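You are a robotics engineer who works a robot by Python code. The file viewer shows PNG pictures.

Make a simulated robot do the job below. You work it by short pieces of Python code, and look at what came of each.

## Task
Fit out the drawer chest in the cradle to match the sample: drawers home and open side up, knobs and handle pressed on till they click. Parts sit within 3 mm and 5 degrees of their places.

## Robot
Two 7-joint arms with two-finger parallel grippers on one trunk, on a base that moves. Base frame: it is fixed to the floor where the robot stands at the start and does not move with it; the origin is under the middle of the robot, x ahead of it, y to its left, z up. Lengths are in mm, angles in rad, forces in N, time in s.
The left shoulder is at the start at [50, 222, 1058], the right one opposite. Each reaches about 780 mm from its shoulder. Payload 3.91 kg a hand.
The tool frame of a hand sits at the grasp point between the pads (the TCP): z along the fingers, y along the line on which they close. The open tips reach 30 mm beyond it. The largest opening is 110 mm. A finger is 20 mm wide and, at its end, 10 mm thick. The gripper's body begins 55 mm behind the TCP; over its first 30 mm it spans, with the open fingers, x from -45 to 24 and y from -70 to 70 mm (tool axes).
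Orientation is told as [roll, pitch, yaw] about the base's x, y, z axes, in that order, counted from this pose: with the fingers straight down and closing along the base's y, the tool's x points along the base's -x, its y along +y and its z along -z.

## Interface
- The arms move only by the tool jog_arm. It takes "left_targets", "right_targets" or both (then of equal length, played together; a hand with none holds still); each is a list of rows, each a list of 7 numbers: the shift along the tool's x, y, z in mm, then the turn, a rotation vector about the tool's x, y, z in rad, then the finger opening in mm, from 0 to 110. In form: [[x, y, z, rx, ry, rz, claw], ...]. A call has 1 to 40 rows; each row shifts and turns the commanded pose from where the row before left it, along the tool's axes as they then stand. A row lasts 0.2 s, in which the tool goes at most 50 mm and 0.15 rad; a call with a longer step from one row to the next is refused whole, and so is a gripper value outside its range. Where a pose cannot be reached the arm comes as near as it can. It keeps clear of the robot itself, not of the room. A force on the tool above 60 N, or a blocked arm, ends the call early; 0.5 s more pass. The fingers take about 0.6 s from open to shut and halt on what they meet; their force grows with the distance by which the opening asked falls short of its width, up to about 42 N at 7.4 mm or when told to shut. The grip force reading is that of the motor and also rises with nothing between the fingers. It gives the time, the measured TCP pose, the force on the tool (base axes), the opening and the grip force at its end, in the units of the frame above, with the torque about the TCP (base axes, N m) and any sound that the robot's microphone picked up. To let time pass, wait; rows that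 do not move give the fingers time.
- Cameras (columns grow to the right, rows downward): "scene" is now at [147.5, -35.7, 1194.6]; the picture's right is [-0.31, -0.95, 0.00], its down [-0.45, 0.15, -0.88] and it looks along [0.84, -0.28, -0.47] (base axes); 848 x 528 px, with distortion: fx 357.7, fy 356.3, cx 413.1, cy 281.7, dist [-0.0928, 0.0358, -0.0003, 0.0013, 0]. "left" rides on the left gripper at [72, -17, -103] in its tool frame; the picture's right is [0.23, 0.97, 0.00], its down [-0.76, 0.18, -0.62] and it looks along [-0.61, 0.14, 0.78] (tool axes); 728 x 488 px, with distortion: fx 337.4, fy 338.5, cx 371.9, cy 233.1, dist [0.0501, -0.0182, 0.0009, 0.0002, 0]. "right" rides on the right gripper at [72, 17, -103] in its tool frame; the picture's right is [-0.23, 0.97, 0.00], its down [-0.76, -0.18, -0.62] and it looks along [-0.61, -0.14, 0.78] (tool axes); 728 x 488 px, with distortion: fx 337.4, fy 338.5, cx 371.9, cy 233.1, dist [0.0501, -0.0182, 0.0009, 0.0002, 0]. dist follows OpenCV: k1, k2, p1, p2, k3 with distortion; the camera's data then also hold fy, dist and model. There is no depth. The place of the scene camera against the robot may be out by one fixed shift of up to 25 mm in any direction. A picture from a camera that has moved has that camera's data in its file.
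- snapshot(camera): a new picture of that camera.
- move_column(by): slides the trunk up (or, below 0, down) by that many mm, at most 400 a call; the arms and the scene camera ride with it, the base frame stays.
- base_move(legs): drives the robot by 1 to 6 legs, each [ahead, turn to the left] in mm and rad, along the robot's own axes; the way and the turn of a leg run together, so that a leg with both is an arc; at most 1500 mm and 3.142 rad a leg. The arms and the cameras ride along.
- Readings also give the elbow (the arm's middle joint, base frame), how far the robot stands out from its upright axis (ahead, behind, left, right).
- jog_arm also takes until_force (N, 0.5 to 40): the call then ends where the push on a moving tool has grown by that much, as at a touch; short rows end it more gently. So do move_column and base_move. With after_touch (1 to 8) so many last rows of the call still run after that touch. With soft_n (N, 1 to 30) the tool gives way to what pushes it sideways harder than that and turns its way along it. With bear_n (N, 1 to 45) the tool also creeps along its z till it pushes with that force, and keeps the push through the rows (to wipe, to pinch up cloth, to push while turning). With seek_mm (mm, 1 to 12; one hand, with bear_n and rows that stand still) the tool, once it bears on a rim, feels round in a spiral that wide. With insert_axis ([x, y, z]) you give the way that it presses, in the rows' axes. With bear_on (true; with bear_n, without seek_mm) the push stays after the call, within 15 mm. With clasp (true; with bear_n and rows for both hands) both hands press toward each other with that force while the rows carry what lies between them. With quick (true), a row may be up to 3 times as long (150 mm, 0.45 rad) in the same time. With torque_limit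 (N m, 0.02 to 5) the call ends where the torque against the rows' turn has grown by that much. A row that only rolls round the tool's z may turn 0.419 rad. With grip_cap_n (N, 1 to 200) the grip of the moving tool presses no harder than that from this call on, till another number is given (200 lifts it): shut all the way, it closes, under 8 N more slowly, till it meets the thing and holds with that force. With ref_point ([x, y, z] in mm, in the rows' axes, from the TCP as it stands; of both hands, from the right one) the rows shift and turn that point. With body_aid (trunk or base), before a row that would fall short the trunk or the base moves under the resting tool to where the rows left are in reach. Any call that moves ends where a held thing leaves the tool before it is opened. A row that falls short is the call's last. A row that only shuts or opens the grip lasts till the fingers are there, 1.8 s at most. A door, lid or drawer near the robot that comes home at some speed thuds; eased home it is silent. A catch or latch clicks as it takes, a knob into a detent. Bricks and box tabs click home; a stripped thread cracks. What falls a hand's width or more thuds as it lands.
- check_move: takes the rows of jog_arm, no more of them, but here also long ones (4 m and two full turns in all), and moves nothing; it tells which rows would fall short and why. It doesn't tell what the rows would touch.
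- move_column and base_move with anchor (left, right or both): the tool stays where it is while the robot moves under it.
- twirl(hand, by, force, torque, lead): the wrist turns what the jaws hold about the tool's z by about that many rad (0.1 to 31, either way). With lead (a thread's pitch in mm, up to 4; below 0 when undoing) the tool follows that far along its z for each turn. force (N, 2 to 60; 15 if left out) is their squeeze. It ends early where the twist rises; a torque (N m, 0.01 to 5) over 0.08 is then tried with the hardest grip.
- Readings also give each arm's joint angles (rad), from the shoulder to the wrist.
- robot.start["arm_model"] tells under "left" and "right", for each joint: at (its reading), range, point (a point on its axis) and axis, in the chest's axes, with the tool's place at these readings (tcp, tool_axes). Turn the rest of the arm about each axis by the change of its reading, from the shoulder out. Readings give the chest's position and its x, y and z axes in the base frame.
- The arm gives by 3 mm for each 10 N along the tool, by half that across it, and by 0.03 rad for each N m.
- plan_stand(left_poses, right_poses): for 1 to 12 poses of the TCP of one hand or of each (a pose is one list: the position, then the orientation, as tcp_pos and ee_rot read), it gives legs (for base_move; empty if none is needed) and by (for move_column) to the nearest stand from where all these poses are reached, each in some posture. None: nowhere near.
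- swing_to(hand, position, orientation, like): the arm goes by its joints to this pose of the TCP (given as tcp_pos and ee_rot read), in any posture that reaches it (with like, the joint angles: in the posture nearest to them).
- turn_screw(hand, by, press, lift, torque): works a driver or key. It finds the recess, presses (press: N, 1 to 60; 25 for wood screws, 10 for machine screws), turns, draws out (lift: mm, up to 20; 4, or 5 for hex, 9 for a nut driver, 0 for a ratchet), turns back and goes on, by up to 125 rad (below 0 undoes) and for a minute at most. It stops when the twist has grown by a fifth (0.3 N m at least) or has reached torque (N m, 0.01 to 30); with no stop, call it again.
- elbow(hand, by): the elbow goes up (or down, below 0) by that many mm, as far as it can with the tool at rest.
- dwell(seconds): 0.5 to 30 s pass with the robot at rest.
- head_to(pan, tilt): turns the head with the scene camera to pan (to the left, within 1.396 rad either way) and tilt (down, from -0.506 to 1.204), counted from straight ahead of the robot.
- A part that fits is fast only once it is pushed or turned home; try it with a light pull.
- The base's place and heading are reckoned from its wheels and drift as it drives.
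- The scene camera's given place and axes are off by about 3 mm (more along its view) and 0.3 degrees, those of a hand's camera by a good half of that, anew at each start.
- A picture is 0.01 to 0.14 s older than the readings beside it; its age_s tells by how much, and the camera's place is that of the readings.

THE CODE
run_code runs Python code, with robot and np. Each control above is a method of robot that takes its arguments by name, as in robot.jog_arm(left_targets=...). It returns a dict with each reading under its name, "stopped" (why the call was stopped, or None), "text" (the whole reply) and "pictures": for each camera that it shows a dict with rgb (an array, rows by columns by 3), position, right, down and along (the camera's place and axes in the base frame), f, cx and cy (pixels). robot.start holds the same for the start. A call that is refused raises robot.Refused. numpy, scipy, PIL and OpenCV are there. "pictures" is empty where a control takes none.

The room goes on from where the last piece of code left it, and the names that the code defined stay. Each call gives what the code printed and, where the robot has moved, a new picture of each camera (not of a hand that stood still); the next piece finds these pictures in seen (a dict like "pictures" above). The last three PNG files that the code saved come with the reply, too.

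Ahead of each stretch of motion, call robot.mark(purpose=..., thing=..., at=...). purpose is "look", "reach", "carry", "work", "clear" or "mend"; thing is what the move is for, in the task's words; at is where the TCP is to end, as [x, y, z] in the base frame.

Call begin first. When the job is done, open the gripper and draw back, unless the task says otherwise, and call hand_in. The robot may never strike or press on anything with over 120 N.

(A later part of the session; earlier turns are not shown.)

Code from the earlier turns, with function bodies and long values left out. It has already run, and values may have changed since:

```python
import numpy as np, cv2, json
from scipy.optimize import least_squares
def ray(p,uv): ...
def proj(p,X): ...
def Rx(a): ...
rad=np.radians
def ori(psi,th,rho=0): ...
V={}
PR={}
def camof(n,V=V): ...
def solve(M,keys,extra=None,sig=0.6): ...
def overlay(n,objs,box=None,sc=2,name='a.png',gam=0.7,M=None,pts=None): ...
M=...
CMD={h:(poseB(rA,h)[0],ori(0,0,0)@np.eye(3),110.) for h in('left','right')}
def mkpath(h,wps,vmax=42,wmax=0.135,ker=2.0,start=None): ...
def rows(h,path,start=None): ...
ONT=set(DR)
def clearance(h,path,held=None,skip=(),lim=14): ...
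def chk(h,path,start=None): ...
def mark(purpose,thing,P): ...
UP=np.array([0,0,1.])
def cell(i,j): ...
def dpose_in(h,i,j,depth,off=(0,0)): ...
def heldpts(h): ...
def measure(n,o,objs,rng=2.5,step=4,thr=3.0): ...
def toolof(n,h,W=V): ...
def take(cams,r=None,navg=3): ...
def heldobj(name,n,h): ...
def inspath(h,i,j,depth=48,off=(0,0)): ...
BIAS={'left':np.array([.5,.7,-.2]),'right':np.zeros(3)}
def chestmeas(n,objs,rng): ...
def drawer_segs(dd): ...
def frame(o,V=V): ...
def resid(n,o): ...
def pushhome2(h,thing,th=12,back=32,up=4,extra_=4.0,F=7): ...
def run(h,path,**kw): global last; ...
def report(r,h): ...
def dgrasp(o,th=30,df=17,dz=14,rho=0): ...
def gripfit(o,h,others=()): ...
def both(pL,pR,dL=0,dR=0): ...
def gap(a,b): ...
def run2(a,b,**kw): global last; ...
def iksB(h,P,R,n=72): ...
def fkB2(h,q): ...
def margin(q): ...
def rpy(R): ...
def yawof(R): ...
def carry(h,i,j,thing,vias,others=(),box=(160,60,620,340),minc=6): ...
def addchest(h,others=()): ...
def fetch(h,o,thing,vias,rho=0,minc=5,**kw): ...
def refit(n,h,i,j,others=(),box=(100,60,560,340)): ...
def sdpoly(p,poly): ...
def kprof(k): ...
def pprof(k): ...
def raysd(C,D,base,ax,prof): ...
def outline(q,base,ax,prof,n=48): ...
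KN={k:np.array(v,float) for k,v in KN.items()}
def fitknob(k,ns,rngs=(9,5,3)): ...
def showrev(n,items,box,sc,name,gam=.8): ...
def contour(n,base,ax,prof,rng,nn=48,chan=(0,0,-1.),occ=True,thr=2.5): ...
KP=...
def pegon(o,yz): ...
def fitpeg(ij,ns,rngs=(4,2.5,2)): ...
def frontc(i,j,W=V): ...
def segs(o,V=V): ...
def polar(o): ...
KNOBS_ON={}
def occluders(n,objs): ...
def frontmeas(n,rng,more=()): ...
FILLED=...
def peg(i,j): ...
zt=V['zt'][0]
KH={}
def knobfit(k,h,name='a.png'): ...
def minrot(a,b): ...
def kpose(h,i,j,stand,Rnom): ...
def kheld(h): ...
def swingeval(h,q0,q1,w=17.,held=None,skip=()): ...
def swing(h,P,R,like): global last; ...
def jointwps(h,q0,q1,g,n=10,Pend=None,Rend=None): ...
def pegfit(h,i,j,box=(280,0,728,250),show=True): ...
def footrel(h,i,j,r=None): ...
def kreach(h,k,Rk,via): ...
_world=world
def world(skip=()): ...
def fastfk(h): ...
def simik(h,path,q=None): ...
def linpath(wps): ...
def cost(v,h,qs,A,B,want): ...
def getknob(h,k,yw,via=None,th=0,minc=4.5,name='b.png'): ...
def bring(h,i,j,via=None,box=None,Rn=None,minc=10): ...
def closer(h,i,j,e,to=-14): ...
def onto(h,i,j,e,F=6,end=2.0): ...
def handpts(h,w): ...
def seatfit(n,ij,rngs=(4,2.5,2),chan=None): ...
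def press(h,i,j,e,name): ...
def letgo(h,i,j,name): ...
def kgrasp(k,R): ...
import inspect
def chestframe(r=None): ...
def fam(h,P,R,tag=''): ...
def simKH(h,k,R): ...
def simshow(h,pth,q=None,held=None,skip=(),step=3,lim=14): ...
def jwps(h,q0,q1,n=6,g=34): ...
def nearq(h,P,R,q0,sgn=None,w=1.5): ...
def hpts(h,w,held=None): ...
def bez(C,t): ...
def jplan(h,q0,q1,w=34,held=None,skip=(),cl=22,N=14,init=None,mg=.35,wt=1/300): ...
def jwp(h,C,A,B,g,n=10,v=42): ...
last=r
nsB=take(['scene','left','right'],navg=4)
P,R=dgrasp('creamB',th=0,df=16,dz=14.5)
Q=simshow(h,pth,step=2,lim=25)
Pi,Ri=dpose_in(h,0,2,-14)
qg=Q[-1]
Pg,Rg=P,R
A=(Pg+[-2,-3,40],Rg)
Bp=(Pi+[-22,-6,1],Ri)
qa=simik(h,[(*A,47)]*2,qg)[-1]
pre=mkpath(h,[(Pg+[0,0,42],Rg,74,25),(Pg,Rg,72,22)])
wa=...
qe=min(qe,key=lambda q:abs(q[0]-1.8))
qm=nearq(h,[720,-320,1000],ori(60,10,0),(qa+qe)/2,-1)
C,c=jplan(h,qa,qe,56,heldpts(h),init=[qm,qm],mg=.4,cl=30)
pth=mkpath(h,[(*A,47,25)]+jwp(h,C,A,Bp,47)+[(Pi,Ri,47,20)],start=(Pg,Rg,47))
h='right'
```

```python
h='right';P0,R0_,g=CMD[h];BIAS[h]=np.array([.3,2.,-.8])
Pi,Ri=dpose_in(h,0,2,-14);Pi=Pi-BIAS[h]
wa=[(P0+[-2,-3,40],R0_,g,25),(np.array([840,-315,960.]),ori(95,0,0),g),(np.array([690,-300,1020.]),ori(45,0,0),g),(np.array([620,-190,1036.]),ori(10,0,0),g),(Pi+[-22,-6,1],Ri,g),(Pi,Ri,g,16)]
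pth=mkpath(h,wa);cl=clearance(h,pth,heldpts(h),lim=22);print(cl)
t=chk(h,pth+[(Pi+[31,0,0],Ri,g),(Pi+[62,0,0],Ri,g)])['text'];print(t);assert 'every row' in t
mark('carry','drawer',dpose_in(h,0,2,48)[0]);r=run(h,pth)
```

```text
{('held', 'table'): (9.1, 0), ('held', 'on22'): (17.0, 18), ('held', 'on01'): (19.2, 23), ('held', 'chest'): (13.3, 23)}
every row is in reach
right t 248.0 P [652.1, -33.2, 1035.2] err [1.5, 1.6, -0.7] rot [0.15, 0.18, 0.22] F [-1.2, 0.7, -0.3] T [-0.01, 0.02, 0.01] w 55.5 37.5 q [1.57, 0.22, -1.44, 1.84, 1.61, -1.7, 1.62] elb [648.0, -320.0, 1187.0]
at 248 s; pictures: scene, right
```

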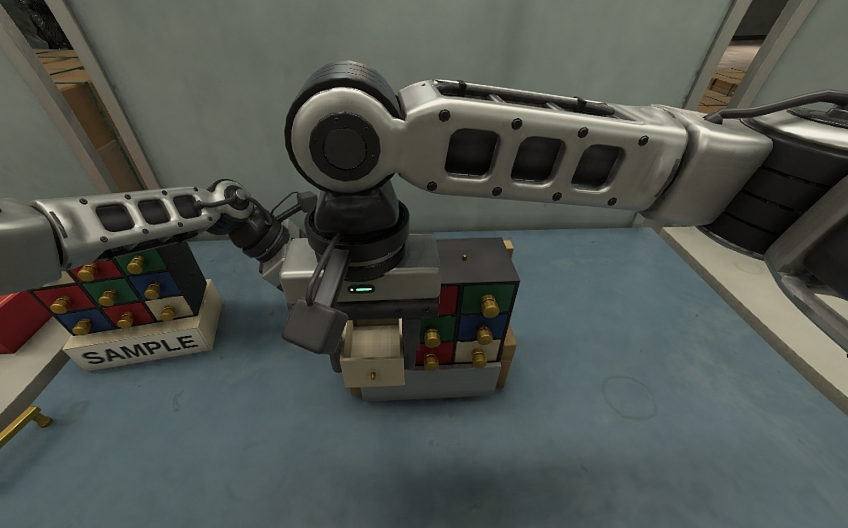

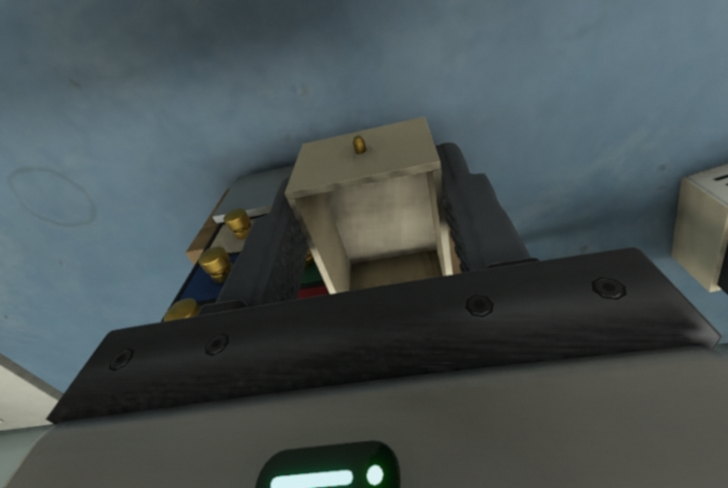

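```python
h='right';nsC=take(['scene','right'],navg=4);nS,nR=nsC
c,Rch=cell(0,2)
def rel():
    t,Rd=frame('held');return 'back',np.round(Rch.T@(t+Rd@[39,0,21]-c),2),'front',np.round(Rch.T@(t+Rd@[-39,0,21]-c),2)
heldobj('held',nR,h);print('by the arm',rel())
v0=V['held'].copy();PR['held']=(v0,np.array([.6,.4,.6,.004,.01,.004]))
for rng in(3,2): solve({(nR,'held'):measure(nR,'held',['held'],rng)},['held'])
print('with hand picture',rel());vh=V['held'].copy()
showrev(nR,[(*peg(*ij),kprof(KP)) for ij in[(2,0),(2,1),(2,2)]],(150,170,330,330),5,'a.png')
V['n_'+nS]=V['n_'+nsB[0]].copy();PR['n_'+nS]=(V['n_'+nS].copy(),PR['n_'+nS][1])
for rng in(3,2):
    M[(nS,'fronts')]=frontmeas(nS,rng,['held']);M[(nS,'chest')]=chestmeas(nS,['chest','held'],rng)
    solve({k:m for k,m in M.items() if k[0]==nS},['n_'+nS])
print(V['n_'+nS])
overlay(nS,['held','chest','fronts'],(320,250,530,410),5,'b.png')
PR['held']=(vh,np.array([1,2,1,.004,.004,.004]))
for rng in(3,2): solve({(nS,'held'):measure(nS,'held',['held'],rng)},['held'])
print('by the scene picture',rel());vs=V['held'].copy()
```

```text
by the arm ('back', array([-13.9 ,   0.71,  -0.53]), 'front', array([-91.9 ,   0.56,  -0.31]))
with hand picture ('back', array([-13.82,   0.7 ,  -0.06]), 'front', array([-91.82,   0.61,   0.01]))
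[-0.241  0.733  0.044  0.001  0.001  0.001]
by the scene picture ('back', array([-13.82,   0.7 ,  -0.06]), 'front', array([-91.82,   0.61,   0.01]))
at 248 s; pictures: a.png, b.png
```

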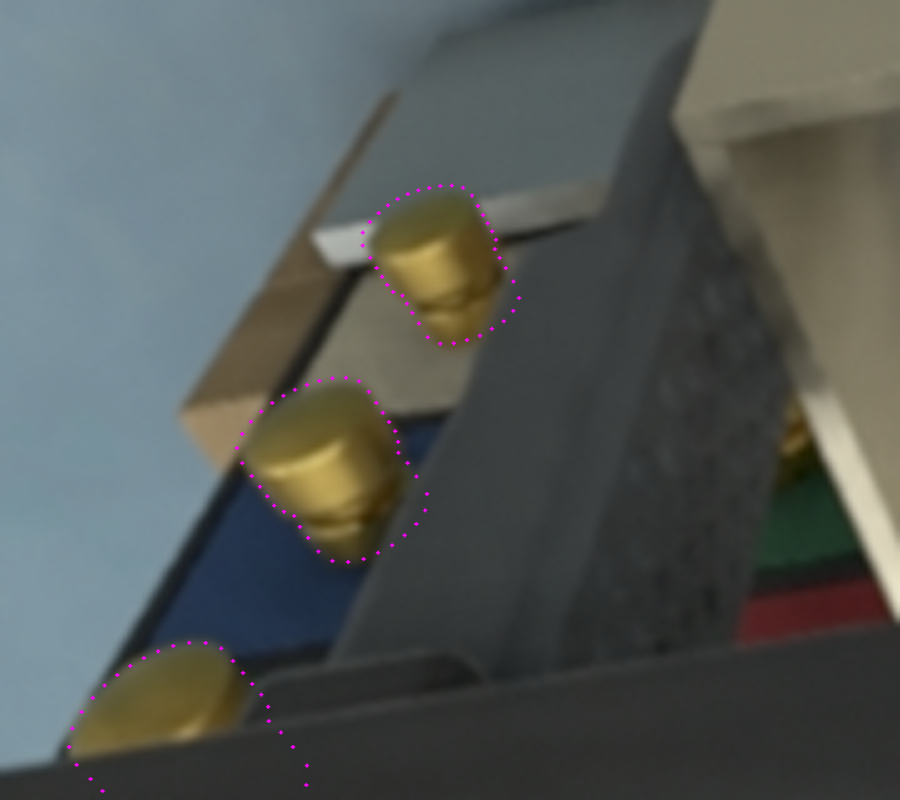

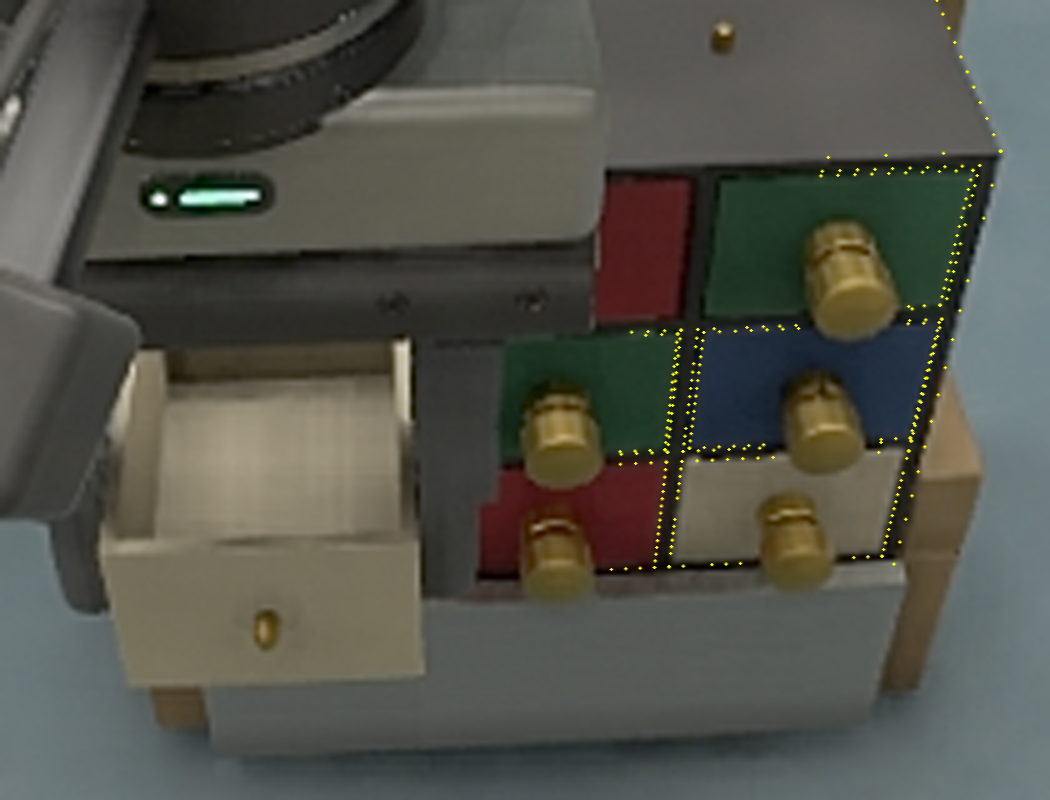

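```python
t,Rd=frame('held');q=camof(nS)
X=np.array([[-39,y,z] for y in(-28,28) for z in(0,42)]+[[-45,0,21]])@Rd.T+t
print((proj(q,X)-[320,250]+.5)*5-.5)
```

```text
[[419.808 670.113]
 [415.222 537.146]
 [127.655 681.205]
 [ 96.317 548.796]
 [264.17  640.192]]
at 248 s; pictures: none, as the robot has not moved
```

```python
h='right';V['held']=vh.copy()
pth=inspath(h,0,2,48,(0.3,0.3));print(clearance(h,pth,lim=8))
r=run(h,pth,until_force=8)
```

```text
{('fing', 'chest'): (3.2, 12)}
right t 251.1 P [712.3, -34.3, 1035.9] err [-0.2, 1.1, 0.0] rot [0.45, -0.17, 0.24] F [-0.1, -0.2, -0.5] T [0.02, -0.02, 0.02] w 55.5 36.8 q [1.57, 0.2, -1.44, 1.61, 1.57, -1.7, 1.41] elb [648.0, -314.0, 1188.0]
at 251 s; pictures: scene, right
```

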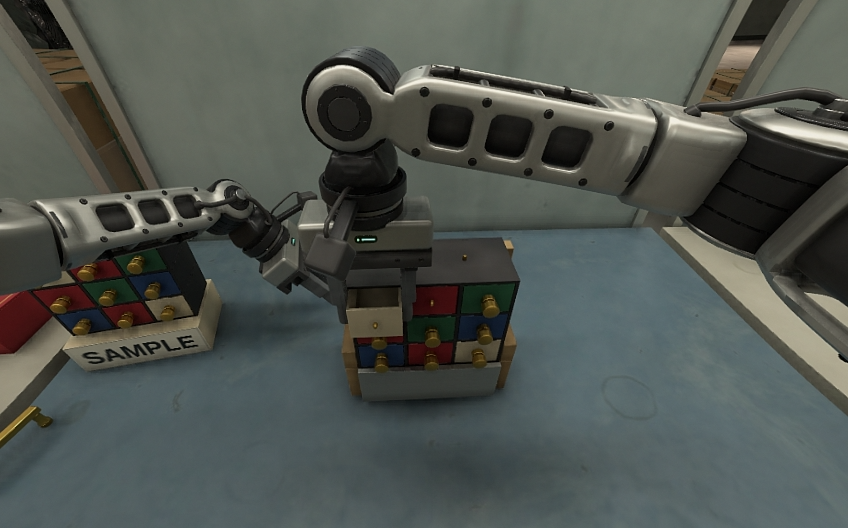

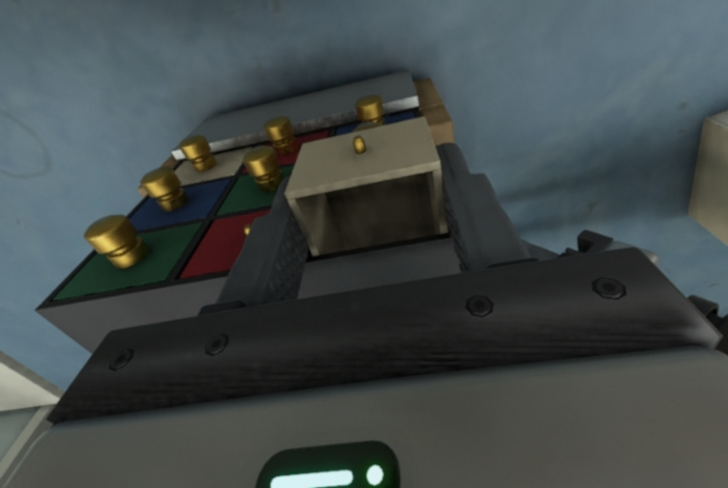

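```python
h='right';r=pushhome2(h,'drawer',th=14,back=34,up=2);FILLED[(0,2)]='creamB'
```

```text
{('fing', 'chest'): (3.2, 0)}
right t 253.2 P [672.9, -32.6, 1037.0] err [1.7, 2.6, -0.1] rot [0.06, -0.09, 0.13] F [-0.5, -0.4, -0.2] T [0.02, -0.02, 0.02] w 25.8 0.0 q [1.61, 0.22, -1.48, 1.93, 1.39, -1.68, 1.68] elb [647.0, -321.0, 1197.0]
right t 255.6 P [710.4, -33.7, 1037.7] err [-2.5, 1.8, 0.8] rot [0.11, 0.31, 0.26] F [-3.6, -0.7, 0.0] T [-0.01, 0.13, -0.06] w 25.8 0.1 q [1.6, 0.22, -1.5, 1.79, 1.38, -1.64, 1.55] elb [646.0, -319.0, 1200.0]
tip rel. face 1.5088227385229658
at 256 s; pictures: scene, right
```

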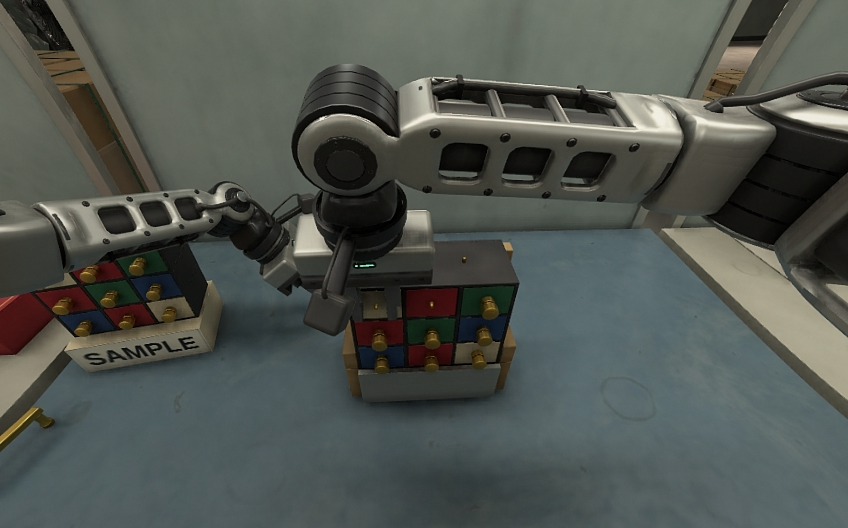

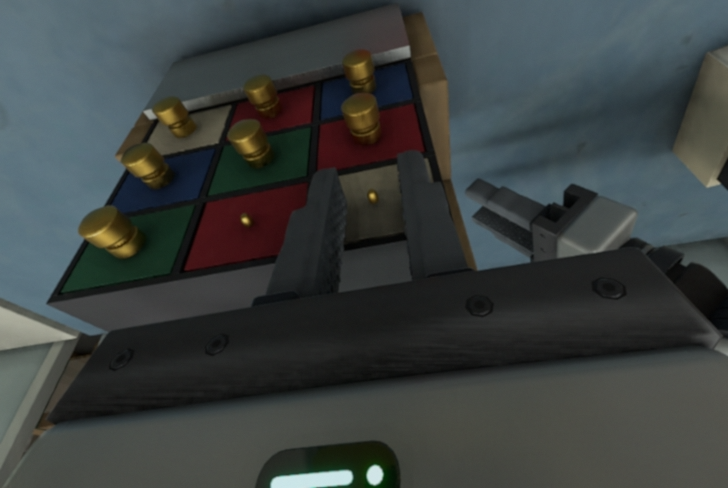

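```python
h='right';nT,=take([h],navg=4);PR['n_'+nT]=(np.zeros(6),np.array([1.,1.2,.8,.0015,.0015,.0015]))
for rng in(4,3,2):
    M[(nT,'fronts')]=frontmeas(nT,rng);M[(nT,'chest')]=chestmeas(nT,['chest'],min(rng,3))
    solve({k:m for k,m in M.items() if k[0]==nT},['n_'+nT])
print(V['n_'+nT],{ij:seatfit(nT,ij) for ij in KNOBS_ON})
showrev(nT,[(*peg(*ij),kprof(KP)) for ij in KNOBS_ON],(50,20,450,320),3,'a.png',gam=.6)
del M[(nT,'fronts')],M[(nT,'chest')]
P0,R0_,g=CMD[h];Rk8=ori(0,35,0);Pk8=kgrasp('k8',Rk8)-np.array([.2,2.6,-1.8])
wR=[(P0+[-40,-4,3],R0_,27,25),(np.array([668,-190,1020.]),ori(0,22,0),30),(np.array([745,-300,975.]),ori(0,32,0),34),(Pk8+[-75,-6,70],Rk8,34),(Pk8+[0,0,28],Rk8,34,25),(Pk8,Rk8,33,16)]
pR=mkpath(h,wR);QR=simshow(h,pR,lim=25);print(chk(h,pR)['text'])
h='left';P0,R0_,g=CMD[h];Rk9=ori(-80,35,180);Pk9=kgrasp('k9',Rk9)-np.array([-.8,-.1,-2.4])
pL=mkpath(h,[(Pk9+[0,4,28],Rk9,34,25),(Pk9,Rk9,33,16)]);QL=simshow(h,pL,lim=25);print(chk(h,pL)['text'])
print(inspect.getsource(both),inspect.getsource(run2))
```

```text
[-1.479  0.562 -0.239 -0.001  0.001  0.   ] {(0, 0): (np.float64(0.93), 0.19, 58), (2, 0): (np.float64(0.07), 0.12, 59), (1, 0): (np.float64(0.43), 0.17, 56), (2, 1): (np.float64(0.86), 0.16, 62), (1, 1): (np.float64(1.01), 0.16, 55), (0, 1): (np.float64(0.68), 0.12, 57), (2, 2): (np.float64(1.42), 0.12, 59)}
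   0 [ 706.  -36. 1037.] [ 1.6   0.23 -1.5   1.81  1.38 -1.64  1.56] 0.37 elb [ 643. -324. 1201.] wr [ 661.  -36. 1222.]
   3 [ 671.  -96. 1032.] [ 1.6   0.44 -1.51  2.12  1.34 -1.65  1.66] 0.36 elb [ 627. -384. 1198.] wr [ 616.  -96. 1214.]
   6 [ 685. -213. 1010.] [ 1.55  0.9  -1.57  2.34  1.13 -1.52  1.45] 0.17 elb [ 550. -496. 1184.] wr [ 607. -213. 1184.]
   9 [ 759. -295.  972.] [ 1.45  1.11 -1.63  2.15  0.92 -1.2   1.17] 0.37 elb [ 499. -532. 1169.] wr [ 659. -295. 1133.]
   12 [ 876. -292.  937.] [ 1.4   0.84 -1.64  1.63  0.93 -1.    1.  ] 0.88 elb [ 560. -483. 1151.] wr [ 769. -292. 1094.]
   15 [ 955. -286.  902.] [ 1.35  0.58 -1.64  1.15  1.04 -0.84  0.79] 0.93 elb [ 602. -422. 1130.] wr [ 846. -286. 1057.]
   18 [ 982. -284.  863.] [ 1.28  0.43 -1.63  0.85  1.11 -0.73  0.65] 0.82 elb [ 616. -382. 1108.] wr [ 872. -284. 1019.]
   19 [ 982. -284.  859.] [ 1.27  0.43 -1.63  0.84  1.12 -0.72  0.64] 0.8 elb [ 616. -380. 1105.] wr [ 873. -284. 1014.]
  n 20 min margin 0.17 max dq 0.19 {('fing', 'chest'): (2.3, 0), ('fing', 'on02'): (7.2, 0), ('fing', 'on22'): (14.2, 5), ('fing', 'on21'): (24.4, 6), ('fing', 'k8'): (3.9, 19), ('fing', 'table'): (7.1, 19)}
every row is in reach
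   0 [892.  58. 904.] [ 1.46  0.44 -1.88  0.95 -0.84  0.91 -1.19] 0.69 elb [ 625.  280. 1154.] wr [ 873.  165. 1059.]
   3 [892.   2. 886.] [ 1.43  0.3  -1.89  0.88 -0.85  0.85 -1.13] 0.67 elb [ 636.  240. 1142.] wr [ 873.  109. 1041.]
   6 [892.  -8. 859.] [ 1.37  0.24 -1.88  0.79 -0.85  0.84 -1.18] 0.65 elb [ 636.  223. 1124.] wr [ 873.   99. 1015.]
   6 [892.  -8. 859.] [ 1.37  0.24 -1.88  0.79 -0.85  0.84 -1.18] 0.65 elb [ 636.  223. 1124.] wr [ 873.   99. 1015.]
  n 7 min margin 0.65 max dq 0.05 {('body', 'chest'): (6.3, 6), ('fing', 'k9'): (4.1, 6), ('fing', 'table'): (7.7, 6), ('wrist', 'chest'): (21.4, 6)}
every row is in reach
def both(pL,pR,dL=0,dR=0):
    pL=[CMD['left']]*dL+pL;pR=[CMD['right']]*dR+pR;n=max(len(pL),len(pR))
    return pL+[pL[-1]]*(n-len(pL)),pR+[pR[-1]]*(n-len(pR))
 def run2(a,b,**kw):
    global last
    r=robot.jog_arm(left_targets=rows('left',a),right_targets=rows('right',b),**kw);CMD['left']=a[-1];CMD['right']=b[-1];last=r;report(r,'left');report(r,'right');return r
at 256 s; pictures: scene, a.png
```

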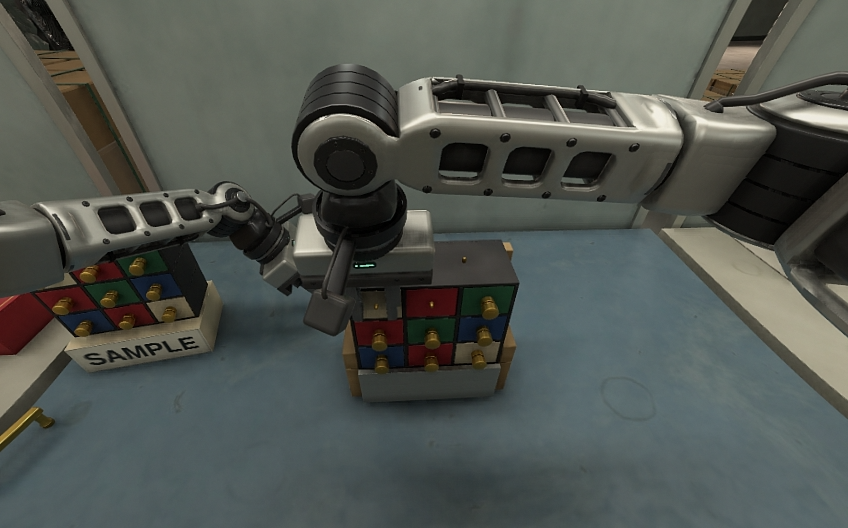

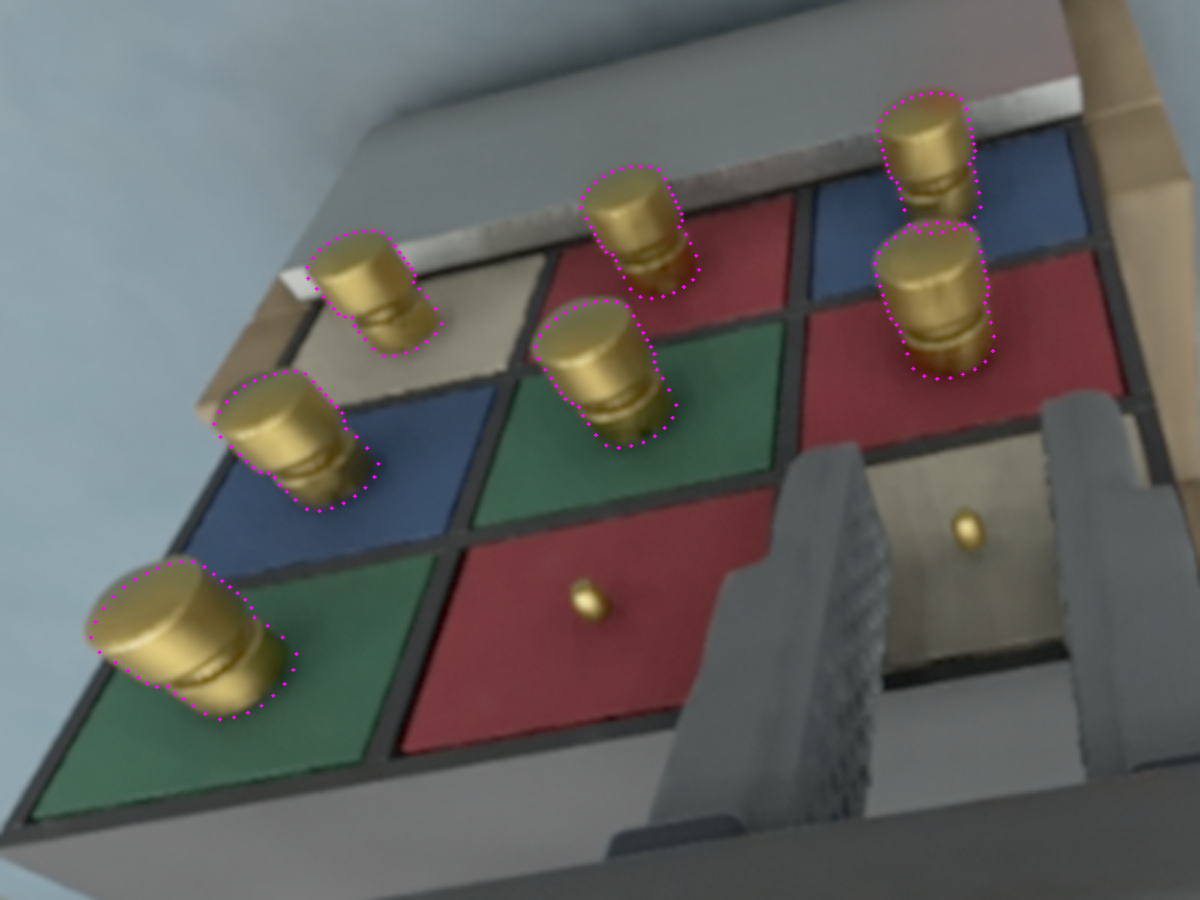

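```python
Pm,Rm=toolof(nS,'right');q=camof(nS);print(q['position'])
X=np.array([[x,y,z] for x in(24,) for y in(-57,57,-70,70) for z in(-55,-85,-115)])@Rm.T+Pm
overlay(nS,[],(260,190,480,350),4.5,'a.png',pts=X)
nl=nsB[1];q=camof(nl)
X=np.array([[u,v,z] for u,v in((827,16),) for z in np.arange(zt,1000,10)]+[[827,v,zt] for v in range(-100,16,10)])
overlay(nl,[],(380,0,728,260),3,'b.png',pts=X)
```

```text
[ 442.686  -58.616 1290.904]
at 256 s; pictures: a.png, b.png
```

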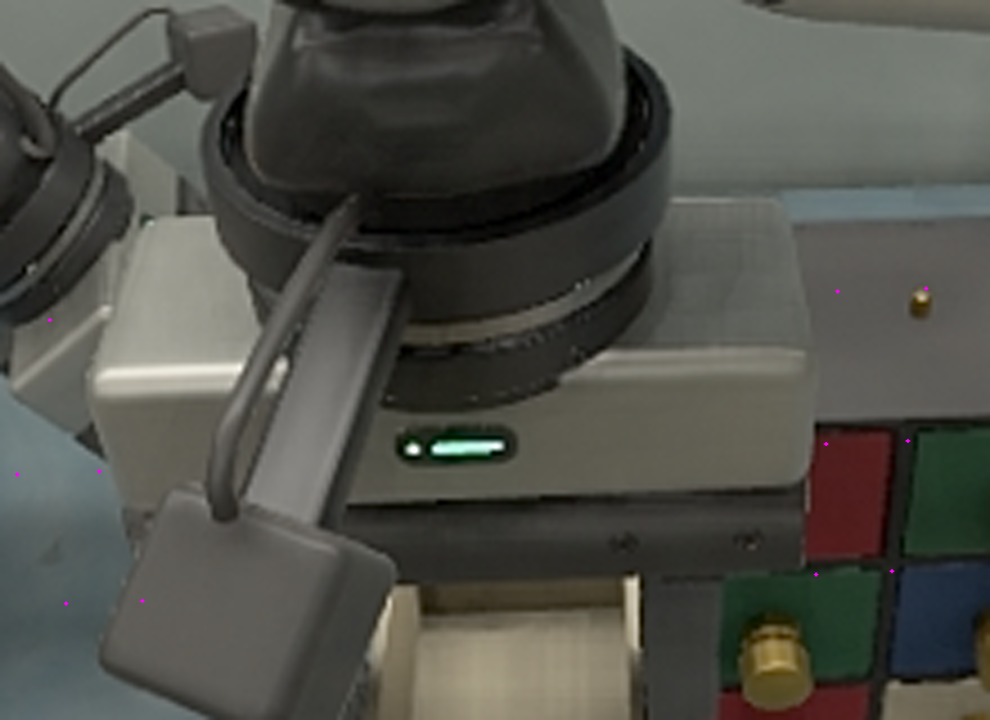

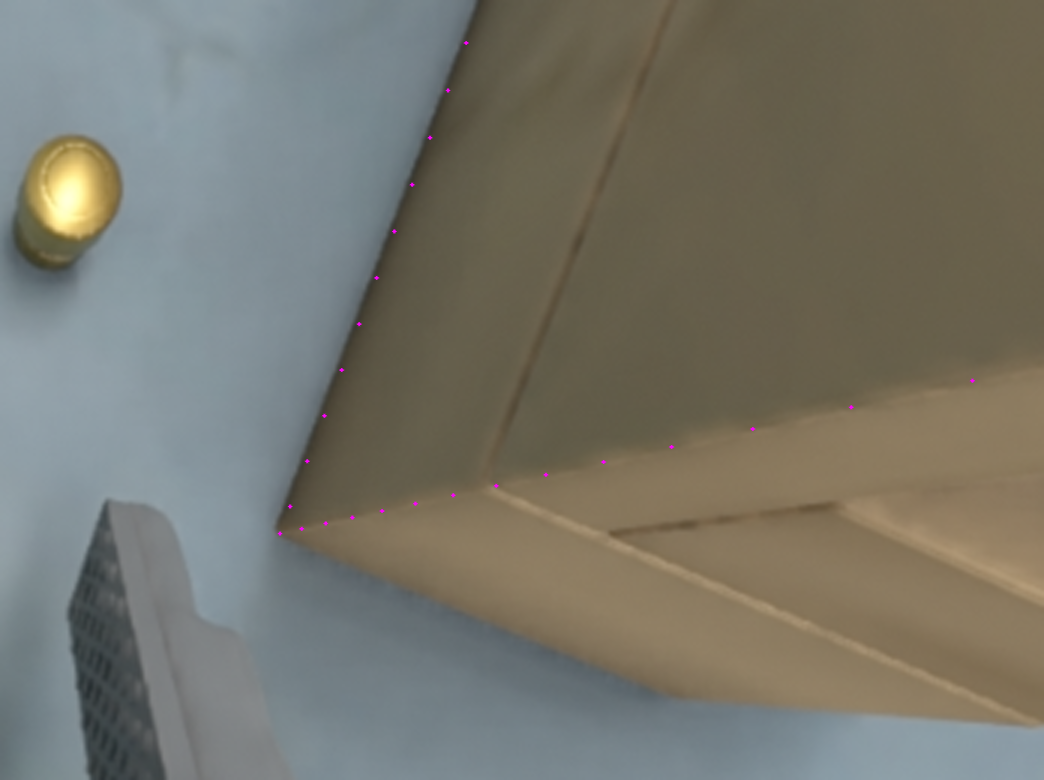

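```python
_world1=_world
def _world(skip=()):
    O=_world1(skip)
    if 'chest' in O: O['chest']=O['chest']+[(np.zeros(3),np.eye(3),[808,-206,zt],[827,16,1028])]
    return O
h='right';P0,R0_,g=CMD[h]
wR=[(P0+[-46,-4,3],R0_,27,25),(np.array([658,-195,1020.]),ori(0,22,0),30),(np.array([745,-305,975.]),ori(0,32,0),34),(Pk8+[-75,-6,70],Rk8,34),(Pk8+[0,0,28],Rk8,34,25),(Pk8,Rk8,33,16)]
pR=mkpath(h,wR)+[(Pk8,Rk8,8.)];print(clearance(h,pR[:-1],lim=25))
h='left';Rk9=ori(-91,36,180);Pk9=kgrasp('k9',Rk9)-np.array([-.8,-.1,-2.4])
pL=mkpath(h,[(Pk9+[0,6,28],Rk9,34,25),(Pk9,Rk9,33,16)])+[(Pk9,Rk9,8.)];print(clearance(h,pL[:-1],lim=25),np.round(simik(h,pL)[-1],2))
a,b=both(pL,pR,dL=len(pR)-len(pL))
t=robot.check_move(left_targets=rows('left',a),right_targets=rows('right',b))['text'];print(len(a),t);assert 'every row' in t
mark('reach','knob',Pk8);r=run2(a,b)
```

```text
{('fing', 'chest'): (2.1, 0), ('fing', 'on02'): (7.2, 0), ('fing', 'on22'): (21.3, 6), ('fing', 'k8'): (3.9, 20), ('fing', 'table'): (7.1, 20)}
{('body', 'chest'): (10.8, 3), ('fing', 'k9'): (5.5, 6), ('fing', 'table'): (7.7, 6)} [ 1.31  0.12 -1.8   0.49 -0.79  1.08 -1.49]
22 every row is in reach
left t 260.6 P [894.9, -8.5, 858.2] err [-0.2, -0.8, -0.8] rot [-0.2, 0.65, -0.15] F [0.1, 0.2, -0.3] T [0.0, -0.01, 0.0] w 16.4 39.3 q [1.31, 0.13, -1.79, 0.5, -0.79, 1.09, -1.48] elb [638.0, 189.0, 1107.0]
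right t 260.6 P [982.0, -280.3, 857.2] err [0.4, 3.7, -1.5] rot [-0.05, 0.16, 0.37] F [0.1, -0.4, 0.3] T [0.01, 0.02, 0.0] w 16.6 38.7 q [1.27, 0.43, -1.61, 0.85, 1.1, -0.73, 0.64] elb [619.0, -381.0, 1102.0]
at 261 s; pictures: scene, right, left
```

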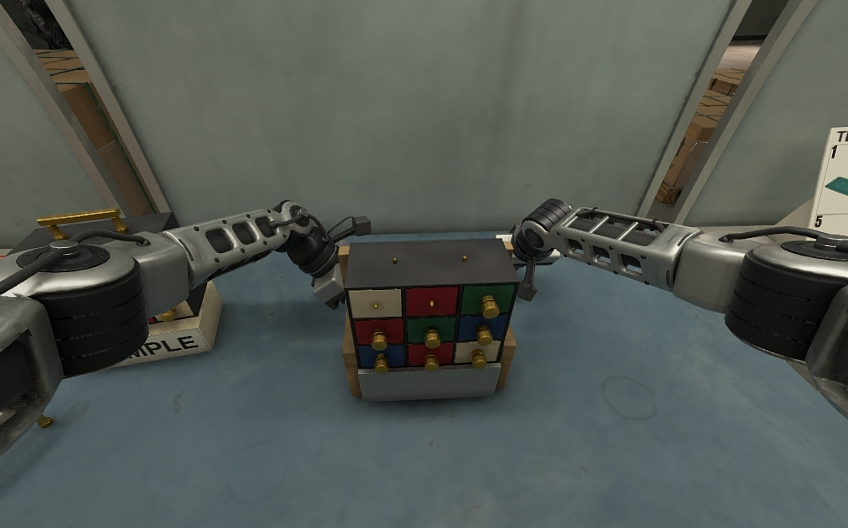

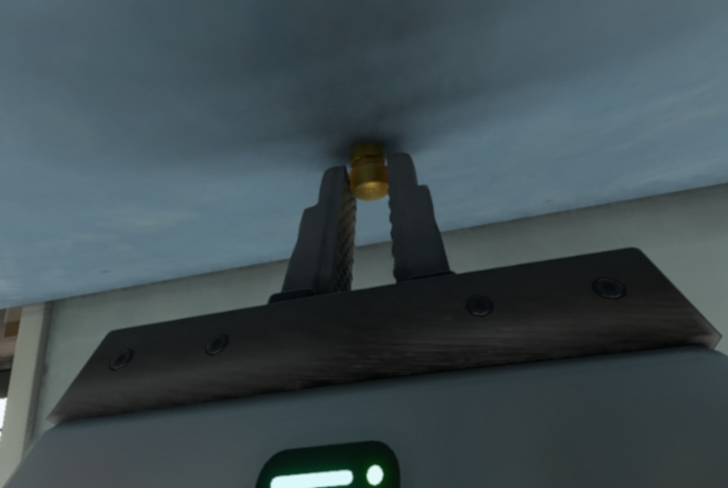

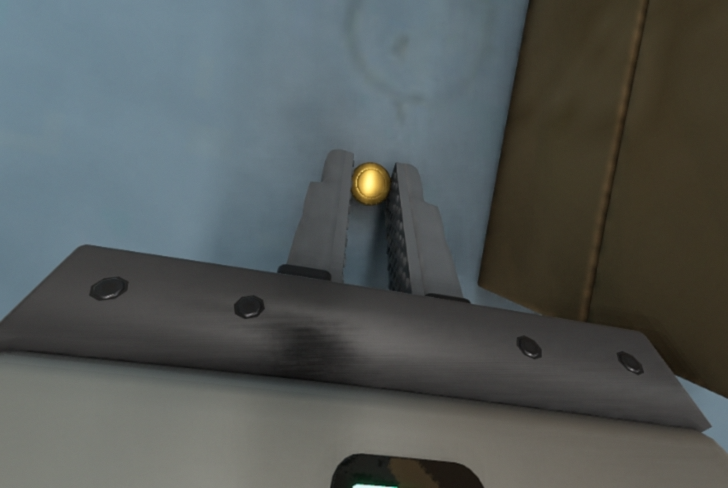

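```python
KN0=dict(KN);nsK=take(['scene','left','right'],navg=4);print(nsK)
def kfit2(n,h,p0,a,sig=(.5,.3,.5),rngs=(4,2.5,2),chan=None,thr=2.):
    Pm,Rm=toolof(n,h);q=camof(n);v=p0.copy()
    for rng in rngs:
        U=contour(n,Pm+Rm@v,Rm@a,kprof(KP),rng,72,chan=chan,occ=False,thr=thr);D=ray(q,U)
        so=least_squares(lambda w:np.r_[raysd(q['position'],D,Pm+Rm@(p0+w-10),Rm@a,kprof(KP)),(w-10)*.5/np.array(sig)],v-p0+10,loss='soft_l1',f_scale=.2,diff_step=1e-3);v=p0+so.x-10
    print(n,len(U),p0,'->',v,np.median(np.abs(so.fun)));return v
def kshow(n,h,p,a,name,gam=.7,more=()):
    Pm,Rm=toolof(n,h);u=proj(camof(n),Pm+Rm@(p+10*a)).astype(int);showrev(n,[(Pm+Rm@p,Rm@a,kprof(KP))]+list(more),(u[0]-45,u[1]-45,u[0]+45,u[1]+45),8,name,gam)
for h,k,n,nm in(('left','k9',nsK[1],'a.png'),('right','k8',nsK[2],'b.png')):
    Pm,Rm=toolof(n,h);p0=Rm.T@(np.r_[KN0[k],zt]-Pm);print(p0);p0[1]=0;a=Rm.T@UP
    v=kfit2(n,h,p0,a,chan=np.array([.8,.2,-1.]),thr=1.);KH[h]=(v,a);kshow(n,h,v,a,nm,gam=.55 if h=='right' else .8);KN.pop(k,None)
n=nsK[0];V['n_'+n]=V['n_'+nsB[0]].copy();PR['n_'+n]=(V['n_'+n].copy(),PR['n_'+n][1])
for rng in(3,2):
    M[(n,'fronts')]=frontmeas(n,rng);M[(n,'chest')]=chestmeas(n,['chest'],rng)
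    solve({k:m for k,m in M.items() if k[0]==n},['n_'+n])
print(V['n_'+n],V['n_'+nsB[0]],V['chest'],V['ctilt'],V['fr'])
overlay(n,['chest','fronts'],(320,220,560,420),4,'c.png')
```

```text
['S59', 'L59', 'R59']
[-9.989 -0.749 37.828]
L59 62 [-9.989  0.    37.828] -> [-14.526   1.256  45.494] 0.19484131687953088
[ 9.113 -1.438 37.981]
R59 60 [ 9.113  0.    37.981] -> [ 8.793  0.414 37.978] 0.13036908257375224
[-0.164  0.697  0.05   0.001  0.001  0.001] [-0.17   0.632 -0.038  0.001  0.001  0.001] [724.876 -94.712  -0.006 890.61 ] [ 0.005 -0.001] [ 0.581  0.265 -0.132 -0.243  1.     0.     0.469 -0.826  0.088 -0.252 -0.239  0.415  0.419 -0.499  0.236 -0.619 -0.014  0.321]
at 261 s; pictures: a.png, b.png, c.png
```

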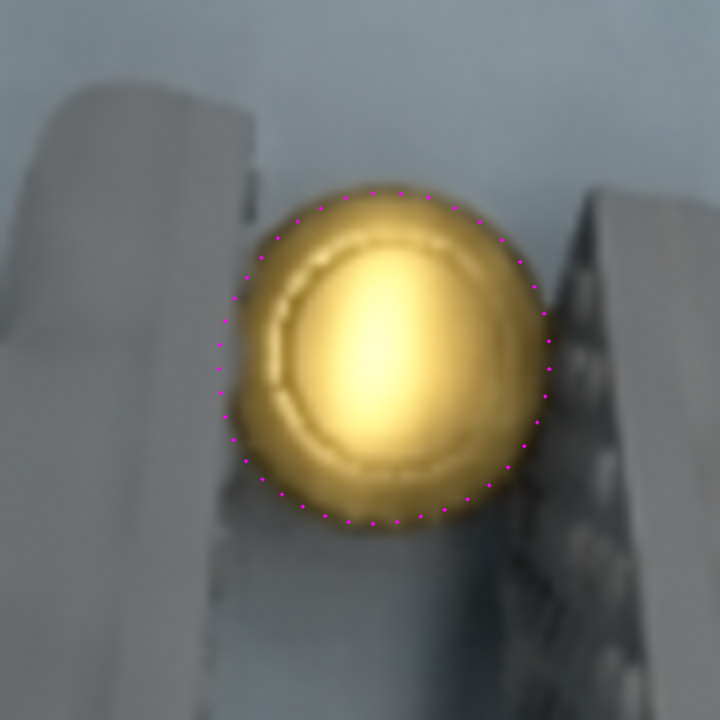

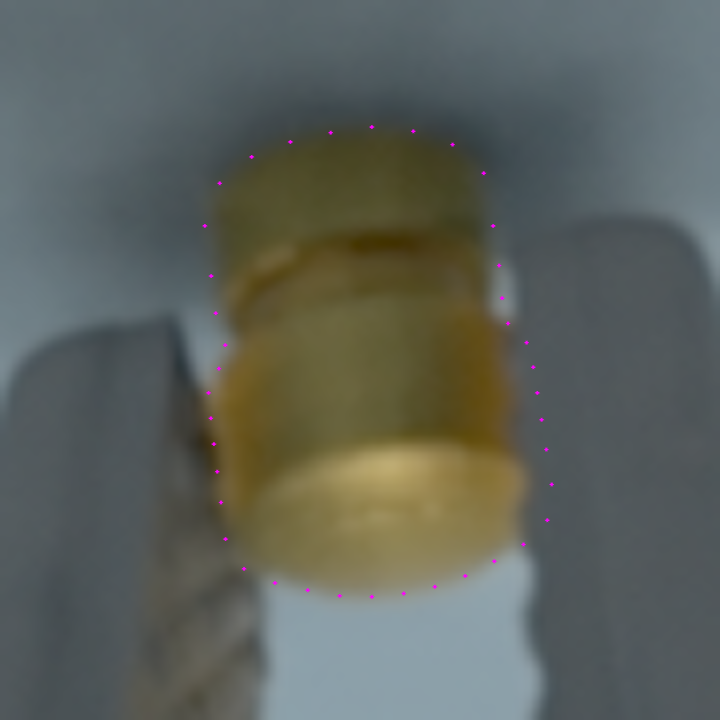

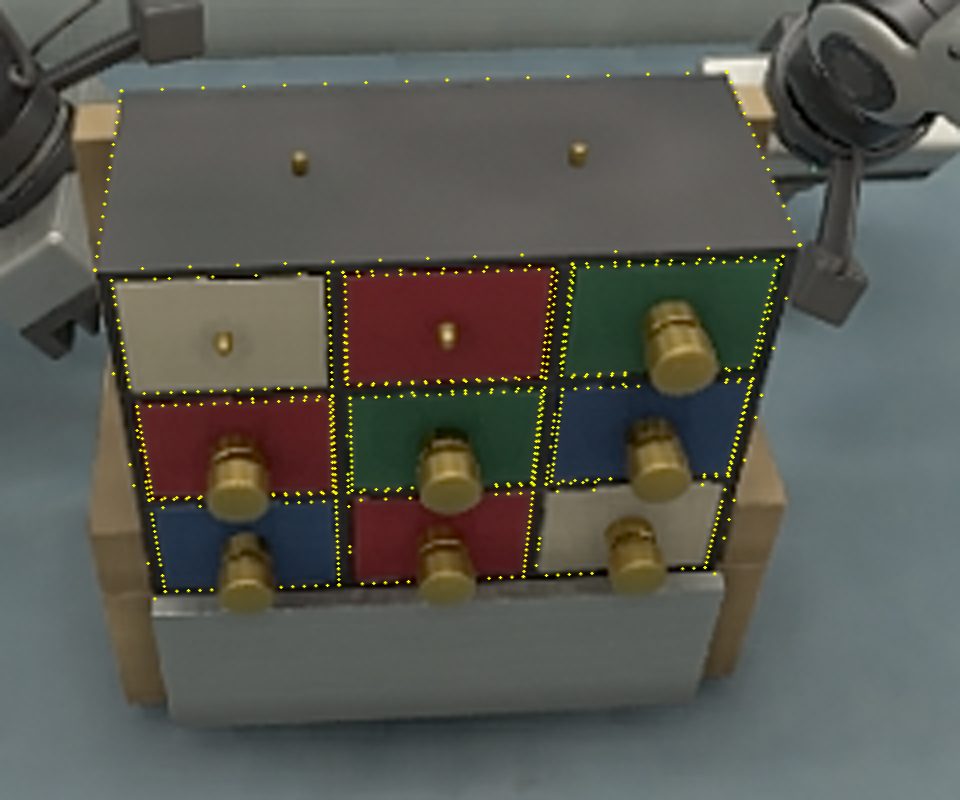

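```python
h='left';n=nsK[1];Pm,Rm=toolof(n,h);v,a=KH[h];q=camof(n)
u=proj(q,Pm+Rm@(v+17*a))+[.5,0];d=ray(q,u[None])[0];X=q['position']+d*(zt+17-q['position'][2])/d[2]
KH[h]=(Rm.T@(X-[0,0,17]-Pm),a);print(KH[h],X);kshow(n,h,*KH[h],'a.png',.8)
# left: to (0,2)
P0,R0_,g=CMD[h];qL=np.array(last['left_joint angles'])
for ij in((0,2),(1,2)):
  for ph in(40,55):
    Rn=Rx(rad(ph))@ori(0,126,180)
    if Rn[1,2]>0: Rn=Rx(-rad(ph))@ori(0,126,180)
    P,R=kpose(h,*ij,36,Rn);A=(P0+[-2,22,36],R0_);Bp=(P+[-10,22,-4],R)
    qa=simik(h,[(*A,g)]*2)[-1]
    S=[s[0] for s in iksB(h,*Bp) if s[0][5]<0];qe=min(S,key=lambda q:abs(q[2]+1.8)+2*max(0,.35-margin(q)));print(ij,ph,qe)
    qm=np.array([1.46,.85,-2.1,1.7,-1.,-.2,-1.55])
    C,c=jplan(h,qa,qe,17,kheld(h),init=[qm,qm],mg=.4,cl=28)
    pth=mkpath(h,[(*A,g,25)]+jwp(h,C,A,Bp,g)+[(P,R,g,14)]);simshow(h,pth+[(P+[40,0,0],R,g)],None,kheld(h),step=4,lim=22)
```

```text
(array([-10.101,   0.507,  37.765]), array([ 0.591,  0.012, -0.807])) [892.799 -21.808 838.212]
(0, 2) 40 [ 0.68   0.709 -1.802  2.118 -1.591 -1.344 -1.975]
   0 [895.  -4. 864.] [ 1.33  0.16 -1.8   0.57 -0.8   1.06 -1.46] 0.53 elb [ 640.  199. 1113.] wr [ 897.  107. 1018.]
   4 [926.   4. 890.] [ 1.37  0.33 -1.8   0.87 -0.85  0.69 -1.33] 0.73 elb [ 633.  249. 1125.] wr [ 875.  124. 1028.]
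   8 [947.  26. 900.] [ 1.27  0.5  -1.79  1.17 -0.97 -0.   -1.31] 0.78 elb [ 609.  297. 1102.] wr [817. 140. 979.]
   12 [846.  83. 922.] [ 1.08  0.84 -1.8   1.67 -1.26 -0.66 -1.48] 0.76 elb [ 538.  379. 1082.] wr [685. 185. 926.]
   16 [697.  55. 964.] [ 0.86  0.93 -1.87  2.07 -1.5  -1.13 -1.82] 0.45 elb [ 495.  398. 1056.] wr [542. 153. 912.]
   20 [ 653.  -19. 1002.] [ 0.72  0.64 -1.81  2.09 -1.53 -1.36 -2.01] 0.42 elb [515. 332. 996.] wr [500.  55. 917.]
   22 [ 695.  -23. 1002.] [ 0.79  0.62 -1.77  2.   -1.47 -1.3  -1.93] 0.51 elb [ 530.  327. 1004.] wr [542.  52. 917.]
  n 23 min margin 0.4 max dq 0.17 {('fing', 'table'): (13.1, 0), ('body', 'chest'): (10.5, 1), ('held', 'table'): (6.6, 0), ('held', 'chest'): (0.0, 22), ('fing', 'chest'): (1.1, 22), ('fing', 'on01'): (8.1, 22), ('fing', 'on02'): (4.7, 22), ('held', 'on02'): (4.0, 22)}
(0, 2) 55 [ 0.722  0.81  -1.801  2.226 -1.484 -1.191 -2.216]
   0 [895.  -4. 865.] [ 1.33  0.16 -1.8   0.57 -0.8   1.06 -1.46] 0.53 elb [ 640.  199. 1113.] wr [ 897.  107. 1018.]
   4 [925.   9. 889.] [ 1.38  0.35 -1.82  0.9  -0.88  0.66 -1.31] 0.74 elb [ 633.  254. 1129.] wr [ 872.  125. 1029.]
   8 [941.  35. 899.] [ 1.35  0.52 -1.93  1.22 -1.03 -0.09 -1.19] 0.63 elb [ 612.  303. 1120.] wr [809. 146. 979.]
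   12 [836. 108. 922.] [ 1.23  0.87 -2.04  1.71 -1.21 -0.8  -1.43] 0.52 elb [ 544.  386. 1110.] wr [672. 204. 926.]
   16 [693.  68. 961.] [ 1.07  0.95 -2.12  2.12 -1.39 -1.19 -1.95] 0.39 elb [ 512.  403. 1088.] wr [535. 166. 924.]
   20 [ 653.  -17. 1005.] [ 0.97  0.68 -2.03  2.2  -1.35 -1.37 -2.22] 0.31 elb [ 547.  344. 1042.] wr [500.  77. 942.]
   22 [ 695.  -20. 1005.] [ 1.03  0.66 -1.98  2.11 -1.28 -1.3  -2.14] 0.41 elb [ 559.  340. 1053.] wr [542.  74. 942.]
  n 23 min margin 0.3 max dq 0.2 {('fing', 'table'): (13.2, 0), ('body', 'chest'): (10.5, 1), ('held', 'table'): (6.7, 0), ('fing', 'chest'): (1.2, 22), ('fing', 'on01'): (7.4, 22), ('fing', 'on02'): (5.0, 22), ('held', 'chest'): (0.0, 22), ('held', 'on02'): (4.0, 22)}
(1, 2) 40 [ 0.67   0.492 -1.786  2.023 -1.524 -1.356 -2.097]
   0 [895.  -4. 865.] [ 1.33  0.16 -1.8   0.57 -0.8   1.06 -1.46] 0.53 elb [ 640.  199. 1113.] wr [ 897.  107. 1018.]
   4 [900.  19. 924.] [ 1.46  0.44 -1.81  1.05 -0.91  0.79 -1.47] 0.76 elb [ 628.  280. 1151.] wr [ 865.  138. 1069.]
   8 [881.  44. 965.] [ 1.53  0.73 -1.92  1.55 -1.21  0.2  -1.47] 0.65 elb [ 586.  356. 1171.] wr [ 783.  172. 1066.]
   12 [ 798.   78. 1000.] [ 1.82  0.82 -2.55  2.02 -1.05 -0.83 -1.7 ] 0.02 elb [ 563.  380. 1223.] wr [ 652.  199. 1017.]
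   16 [ 691.   56. 1014.] [ 1.4   0.78 -2.45  2.14 -1.4  -1.49 -1.78] 0.12 elb [ 567.  372. 1135.] wr [549. 159. 941.]
   20 [ 648.  -71. 1000.] [ 1.05  0.31 -2.18  2.   -1.27 -1.73 -2.04] 0.28 elb [ 597.  246. 1034.] wr [495.   4. 915.]
   23 [ 693.  -84. 1002.] [ 1.1   0.29 -2.11  1.89 -1.18 -1.64 -1.94] 0.37 elb [ 606.  240. 1046.] wr [540.  -9. 918.]
  n 24 min margin 0.02 max dq 0.4 {('fing', 'table'): (13.2, 0), ('body', 'chest'): (10.3, 1), ('held', 'table'): (6.7, 0), ('fing', 'chest'): (2.4, 23), ('fing', 'on12'): (4.7, 23), ('fing', 'on11'): (8.3, 23), ('held', 'chest'): (0.0, 23), ('held', 'on12'): (4.0, 23)}
(1, 2) 55 [ 0.739  0.574 -1.812  2.144 -1.378 -1.251 -2.362]
   0 [895.  -4. 865.] [ 1.33  0.16 -1.8   0.57 -0.8   1.06 -1.46] 0.53 elb [ 640.  199. 1113.] wr [ 897.  107. 1018.]
   4 [862.  78. 928.] [ 1.66  0.56 -2.03  1.31 -1.08  0.81 -1.08] 0.53 elb [ 614.  314. 1201.] wr [ 833.  156. 1098.]
   8 [830.  99. 956.] [ 1.78  0.86 -2.2   1.78 -1.58  0.27 -0.92] 0.37 elb [ 558.  385. 1218.] wr [ 738.  203. 1085.]
   12 [778.  77. 985.] [ 1.36  1.11 -1.83  1.97 -2.17 -0.07 -0.87] 0.54 elb [ 499.  428. 1150.] wr [ 673.  225. 1041.]
   16 [ 715.   63. 1019.] [ 0.82  1.16 -1.46  2.07 -2.15 -0.53 -1.36] 0.45 elb [ 455.  436. 1095.] wr [614. 221. 985.]
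   20 [ 667.   22. 1016.] [ 0.42  0.89 -1.35  2.12 -1.87 -0.89 -2.06] 0.39 elb [ 440.  390. 1004.] wr [537. 128. 927.]
   24 [ 651.  -78. 1005.] [ 0.3   0.5  -1.33  2.1  -1.52 -0.84 -2.45] 0.41 elb [438. 298. 931.] wr [499.  16. 942.]
   26 [ 693.  -82. 1005.] [ 0.38  0.47 -1.28  2.01 -1.46 -0.79 -2.4 ] 0.5 elb [460. 290. 935.] wr [540.  12. 942.]
  n 27 min margin 0.36 max dq 0.24 {('fing', 'table'): (13.1, 0), ('body', 'chest'): (10.0, 1), ('held', 'table'): (6.7, 0), ('fing', 'chest'): (2.4, 26), ('fing', 'on12'): (5.0, 26), ('fing', 'on11'): (7.6, 26), ('held', 'chest'): (0.0, 26), ('held', 'on12'): (4.0, 26)}
at 261 s; pictures: a.png
```

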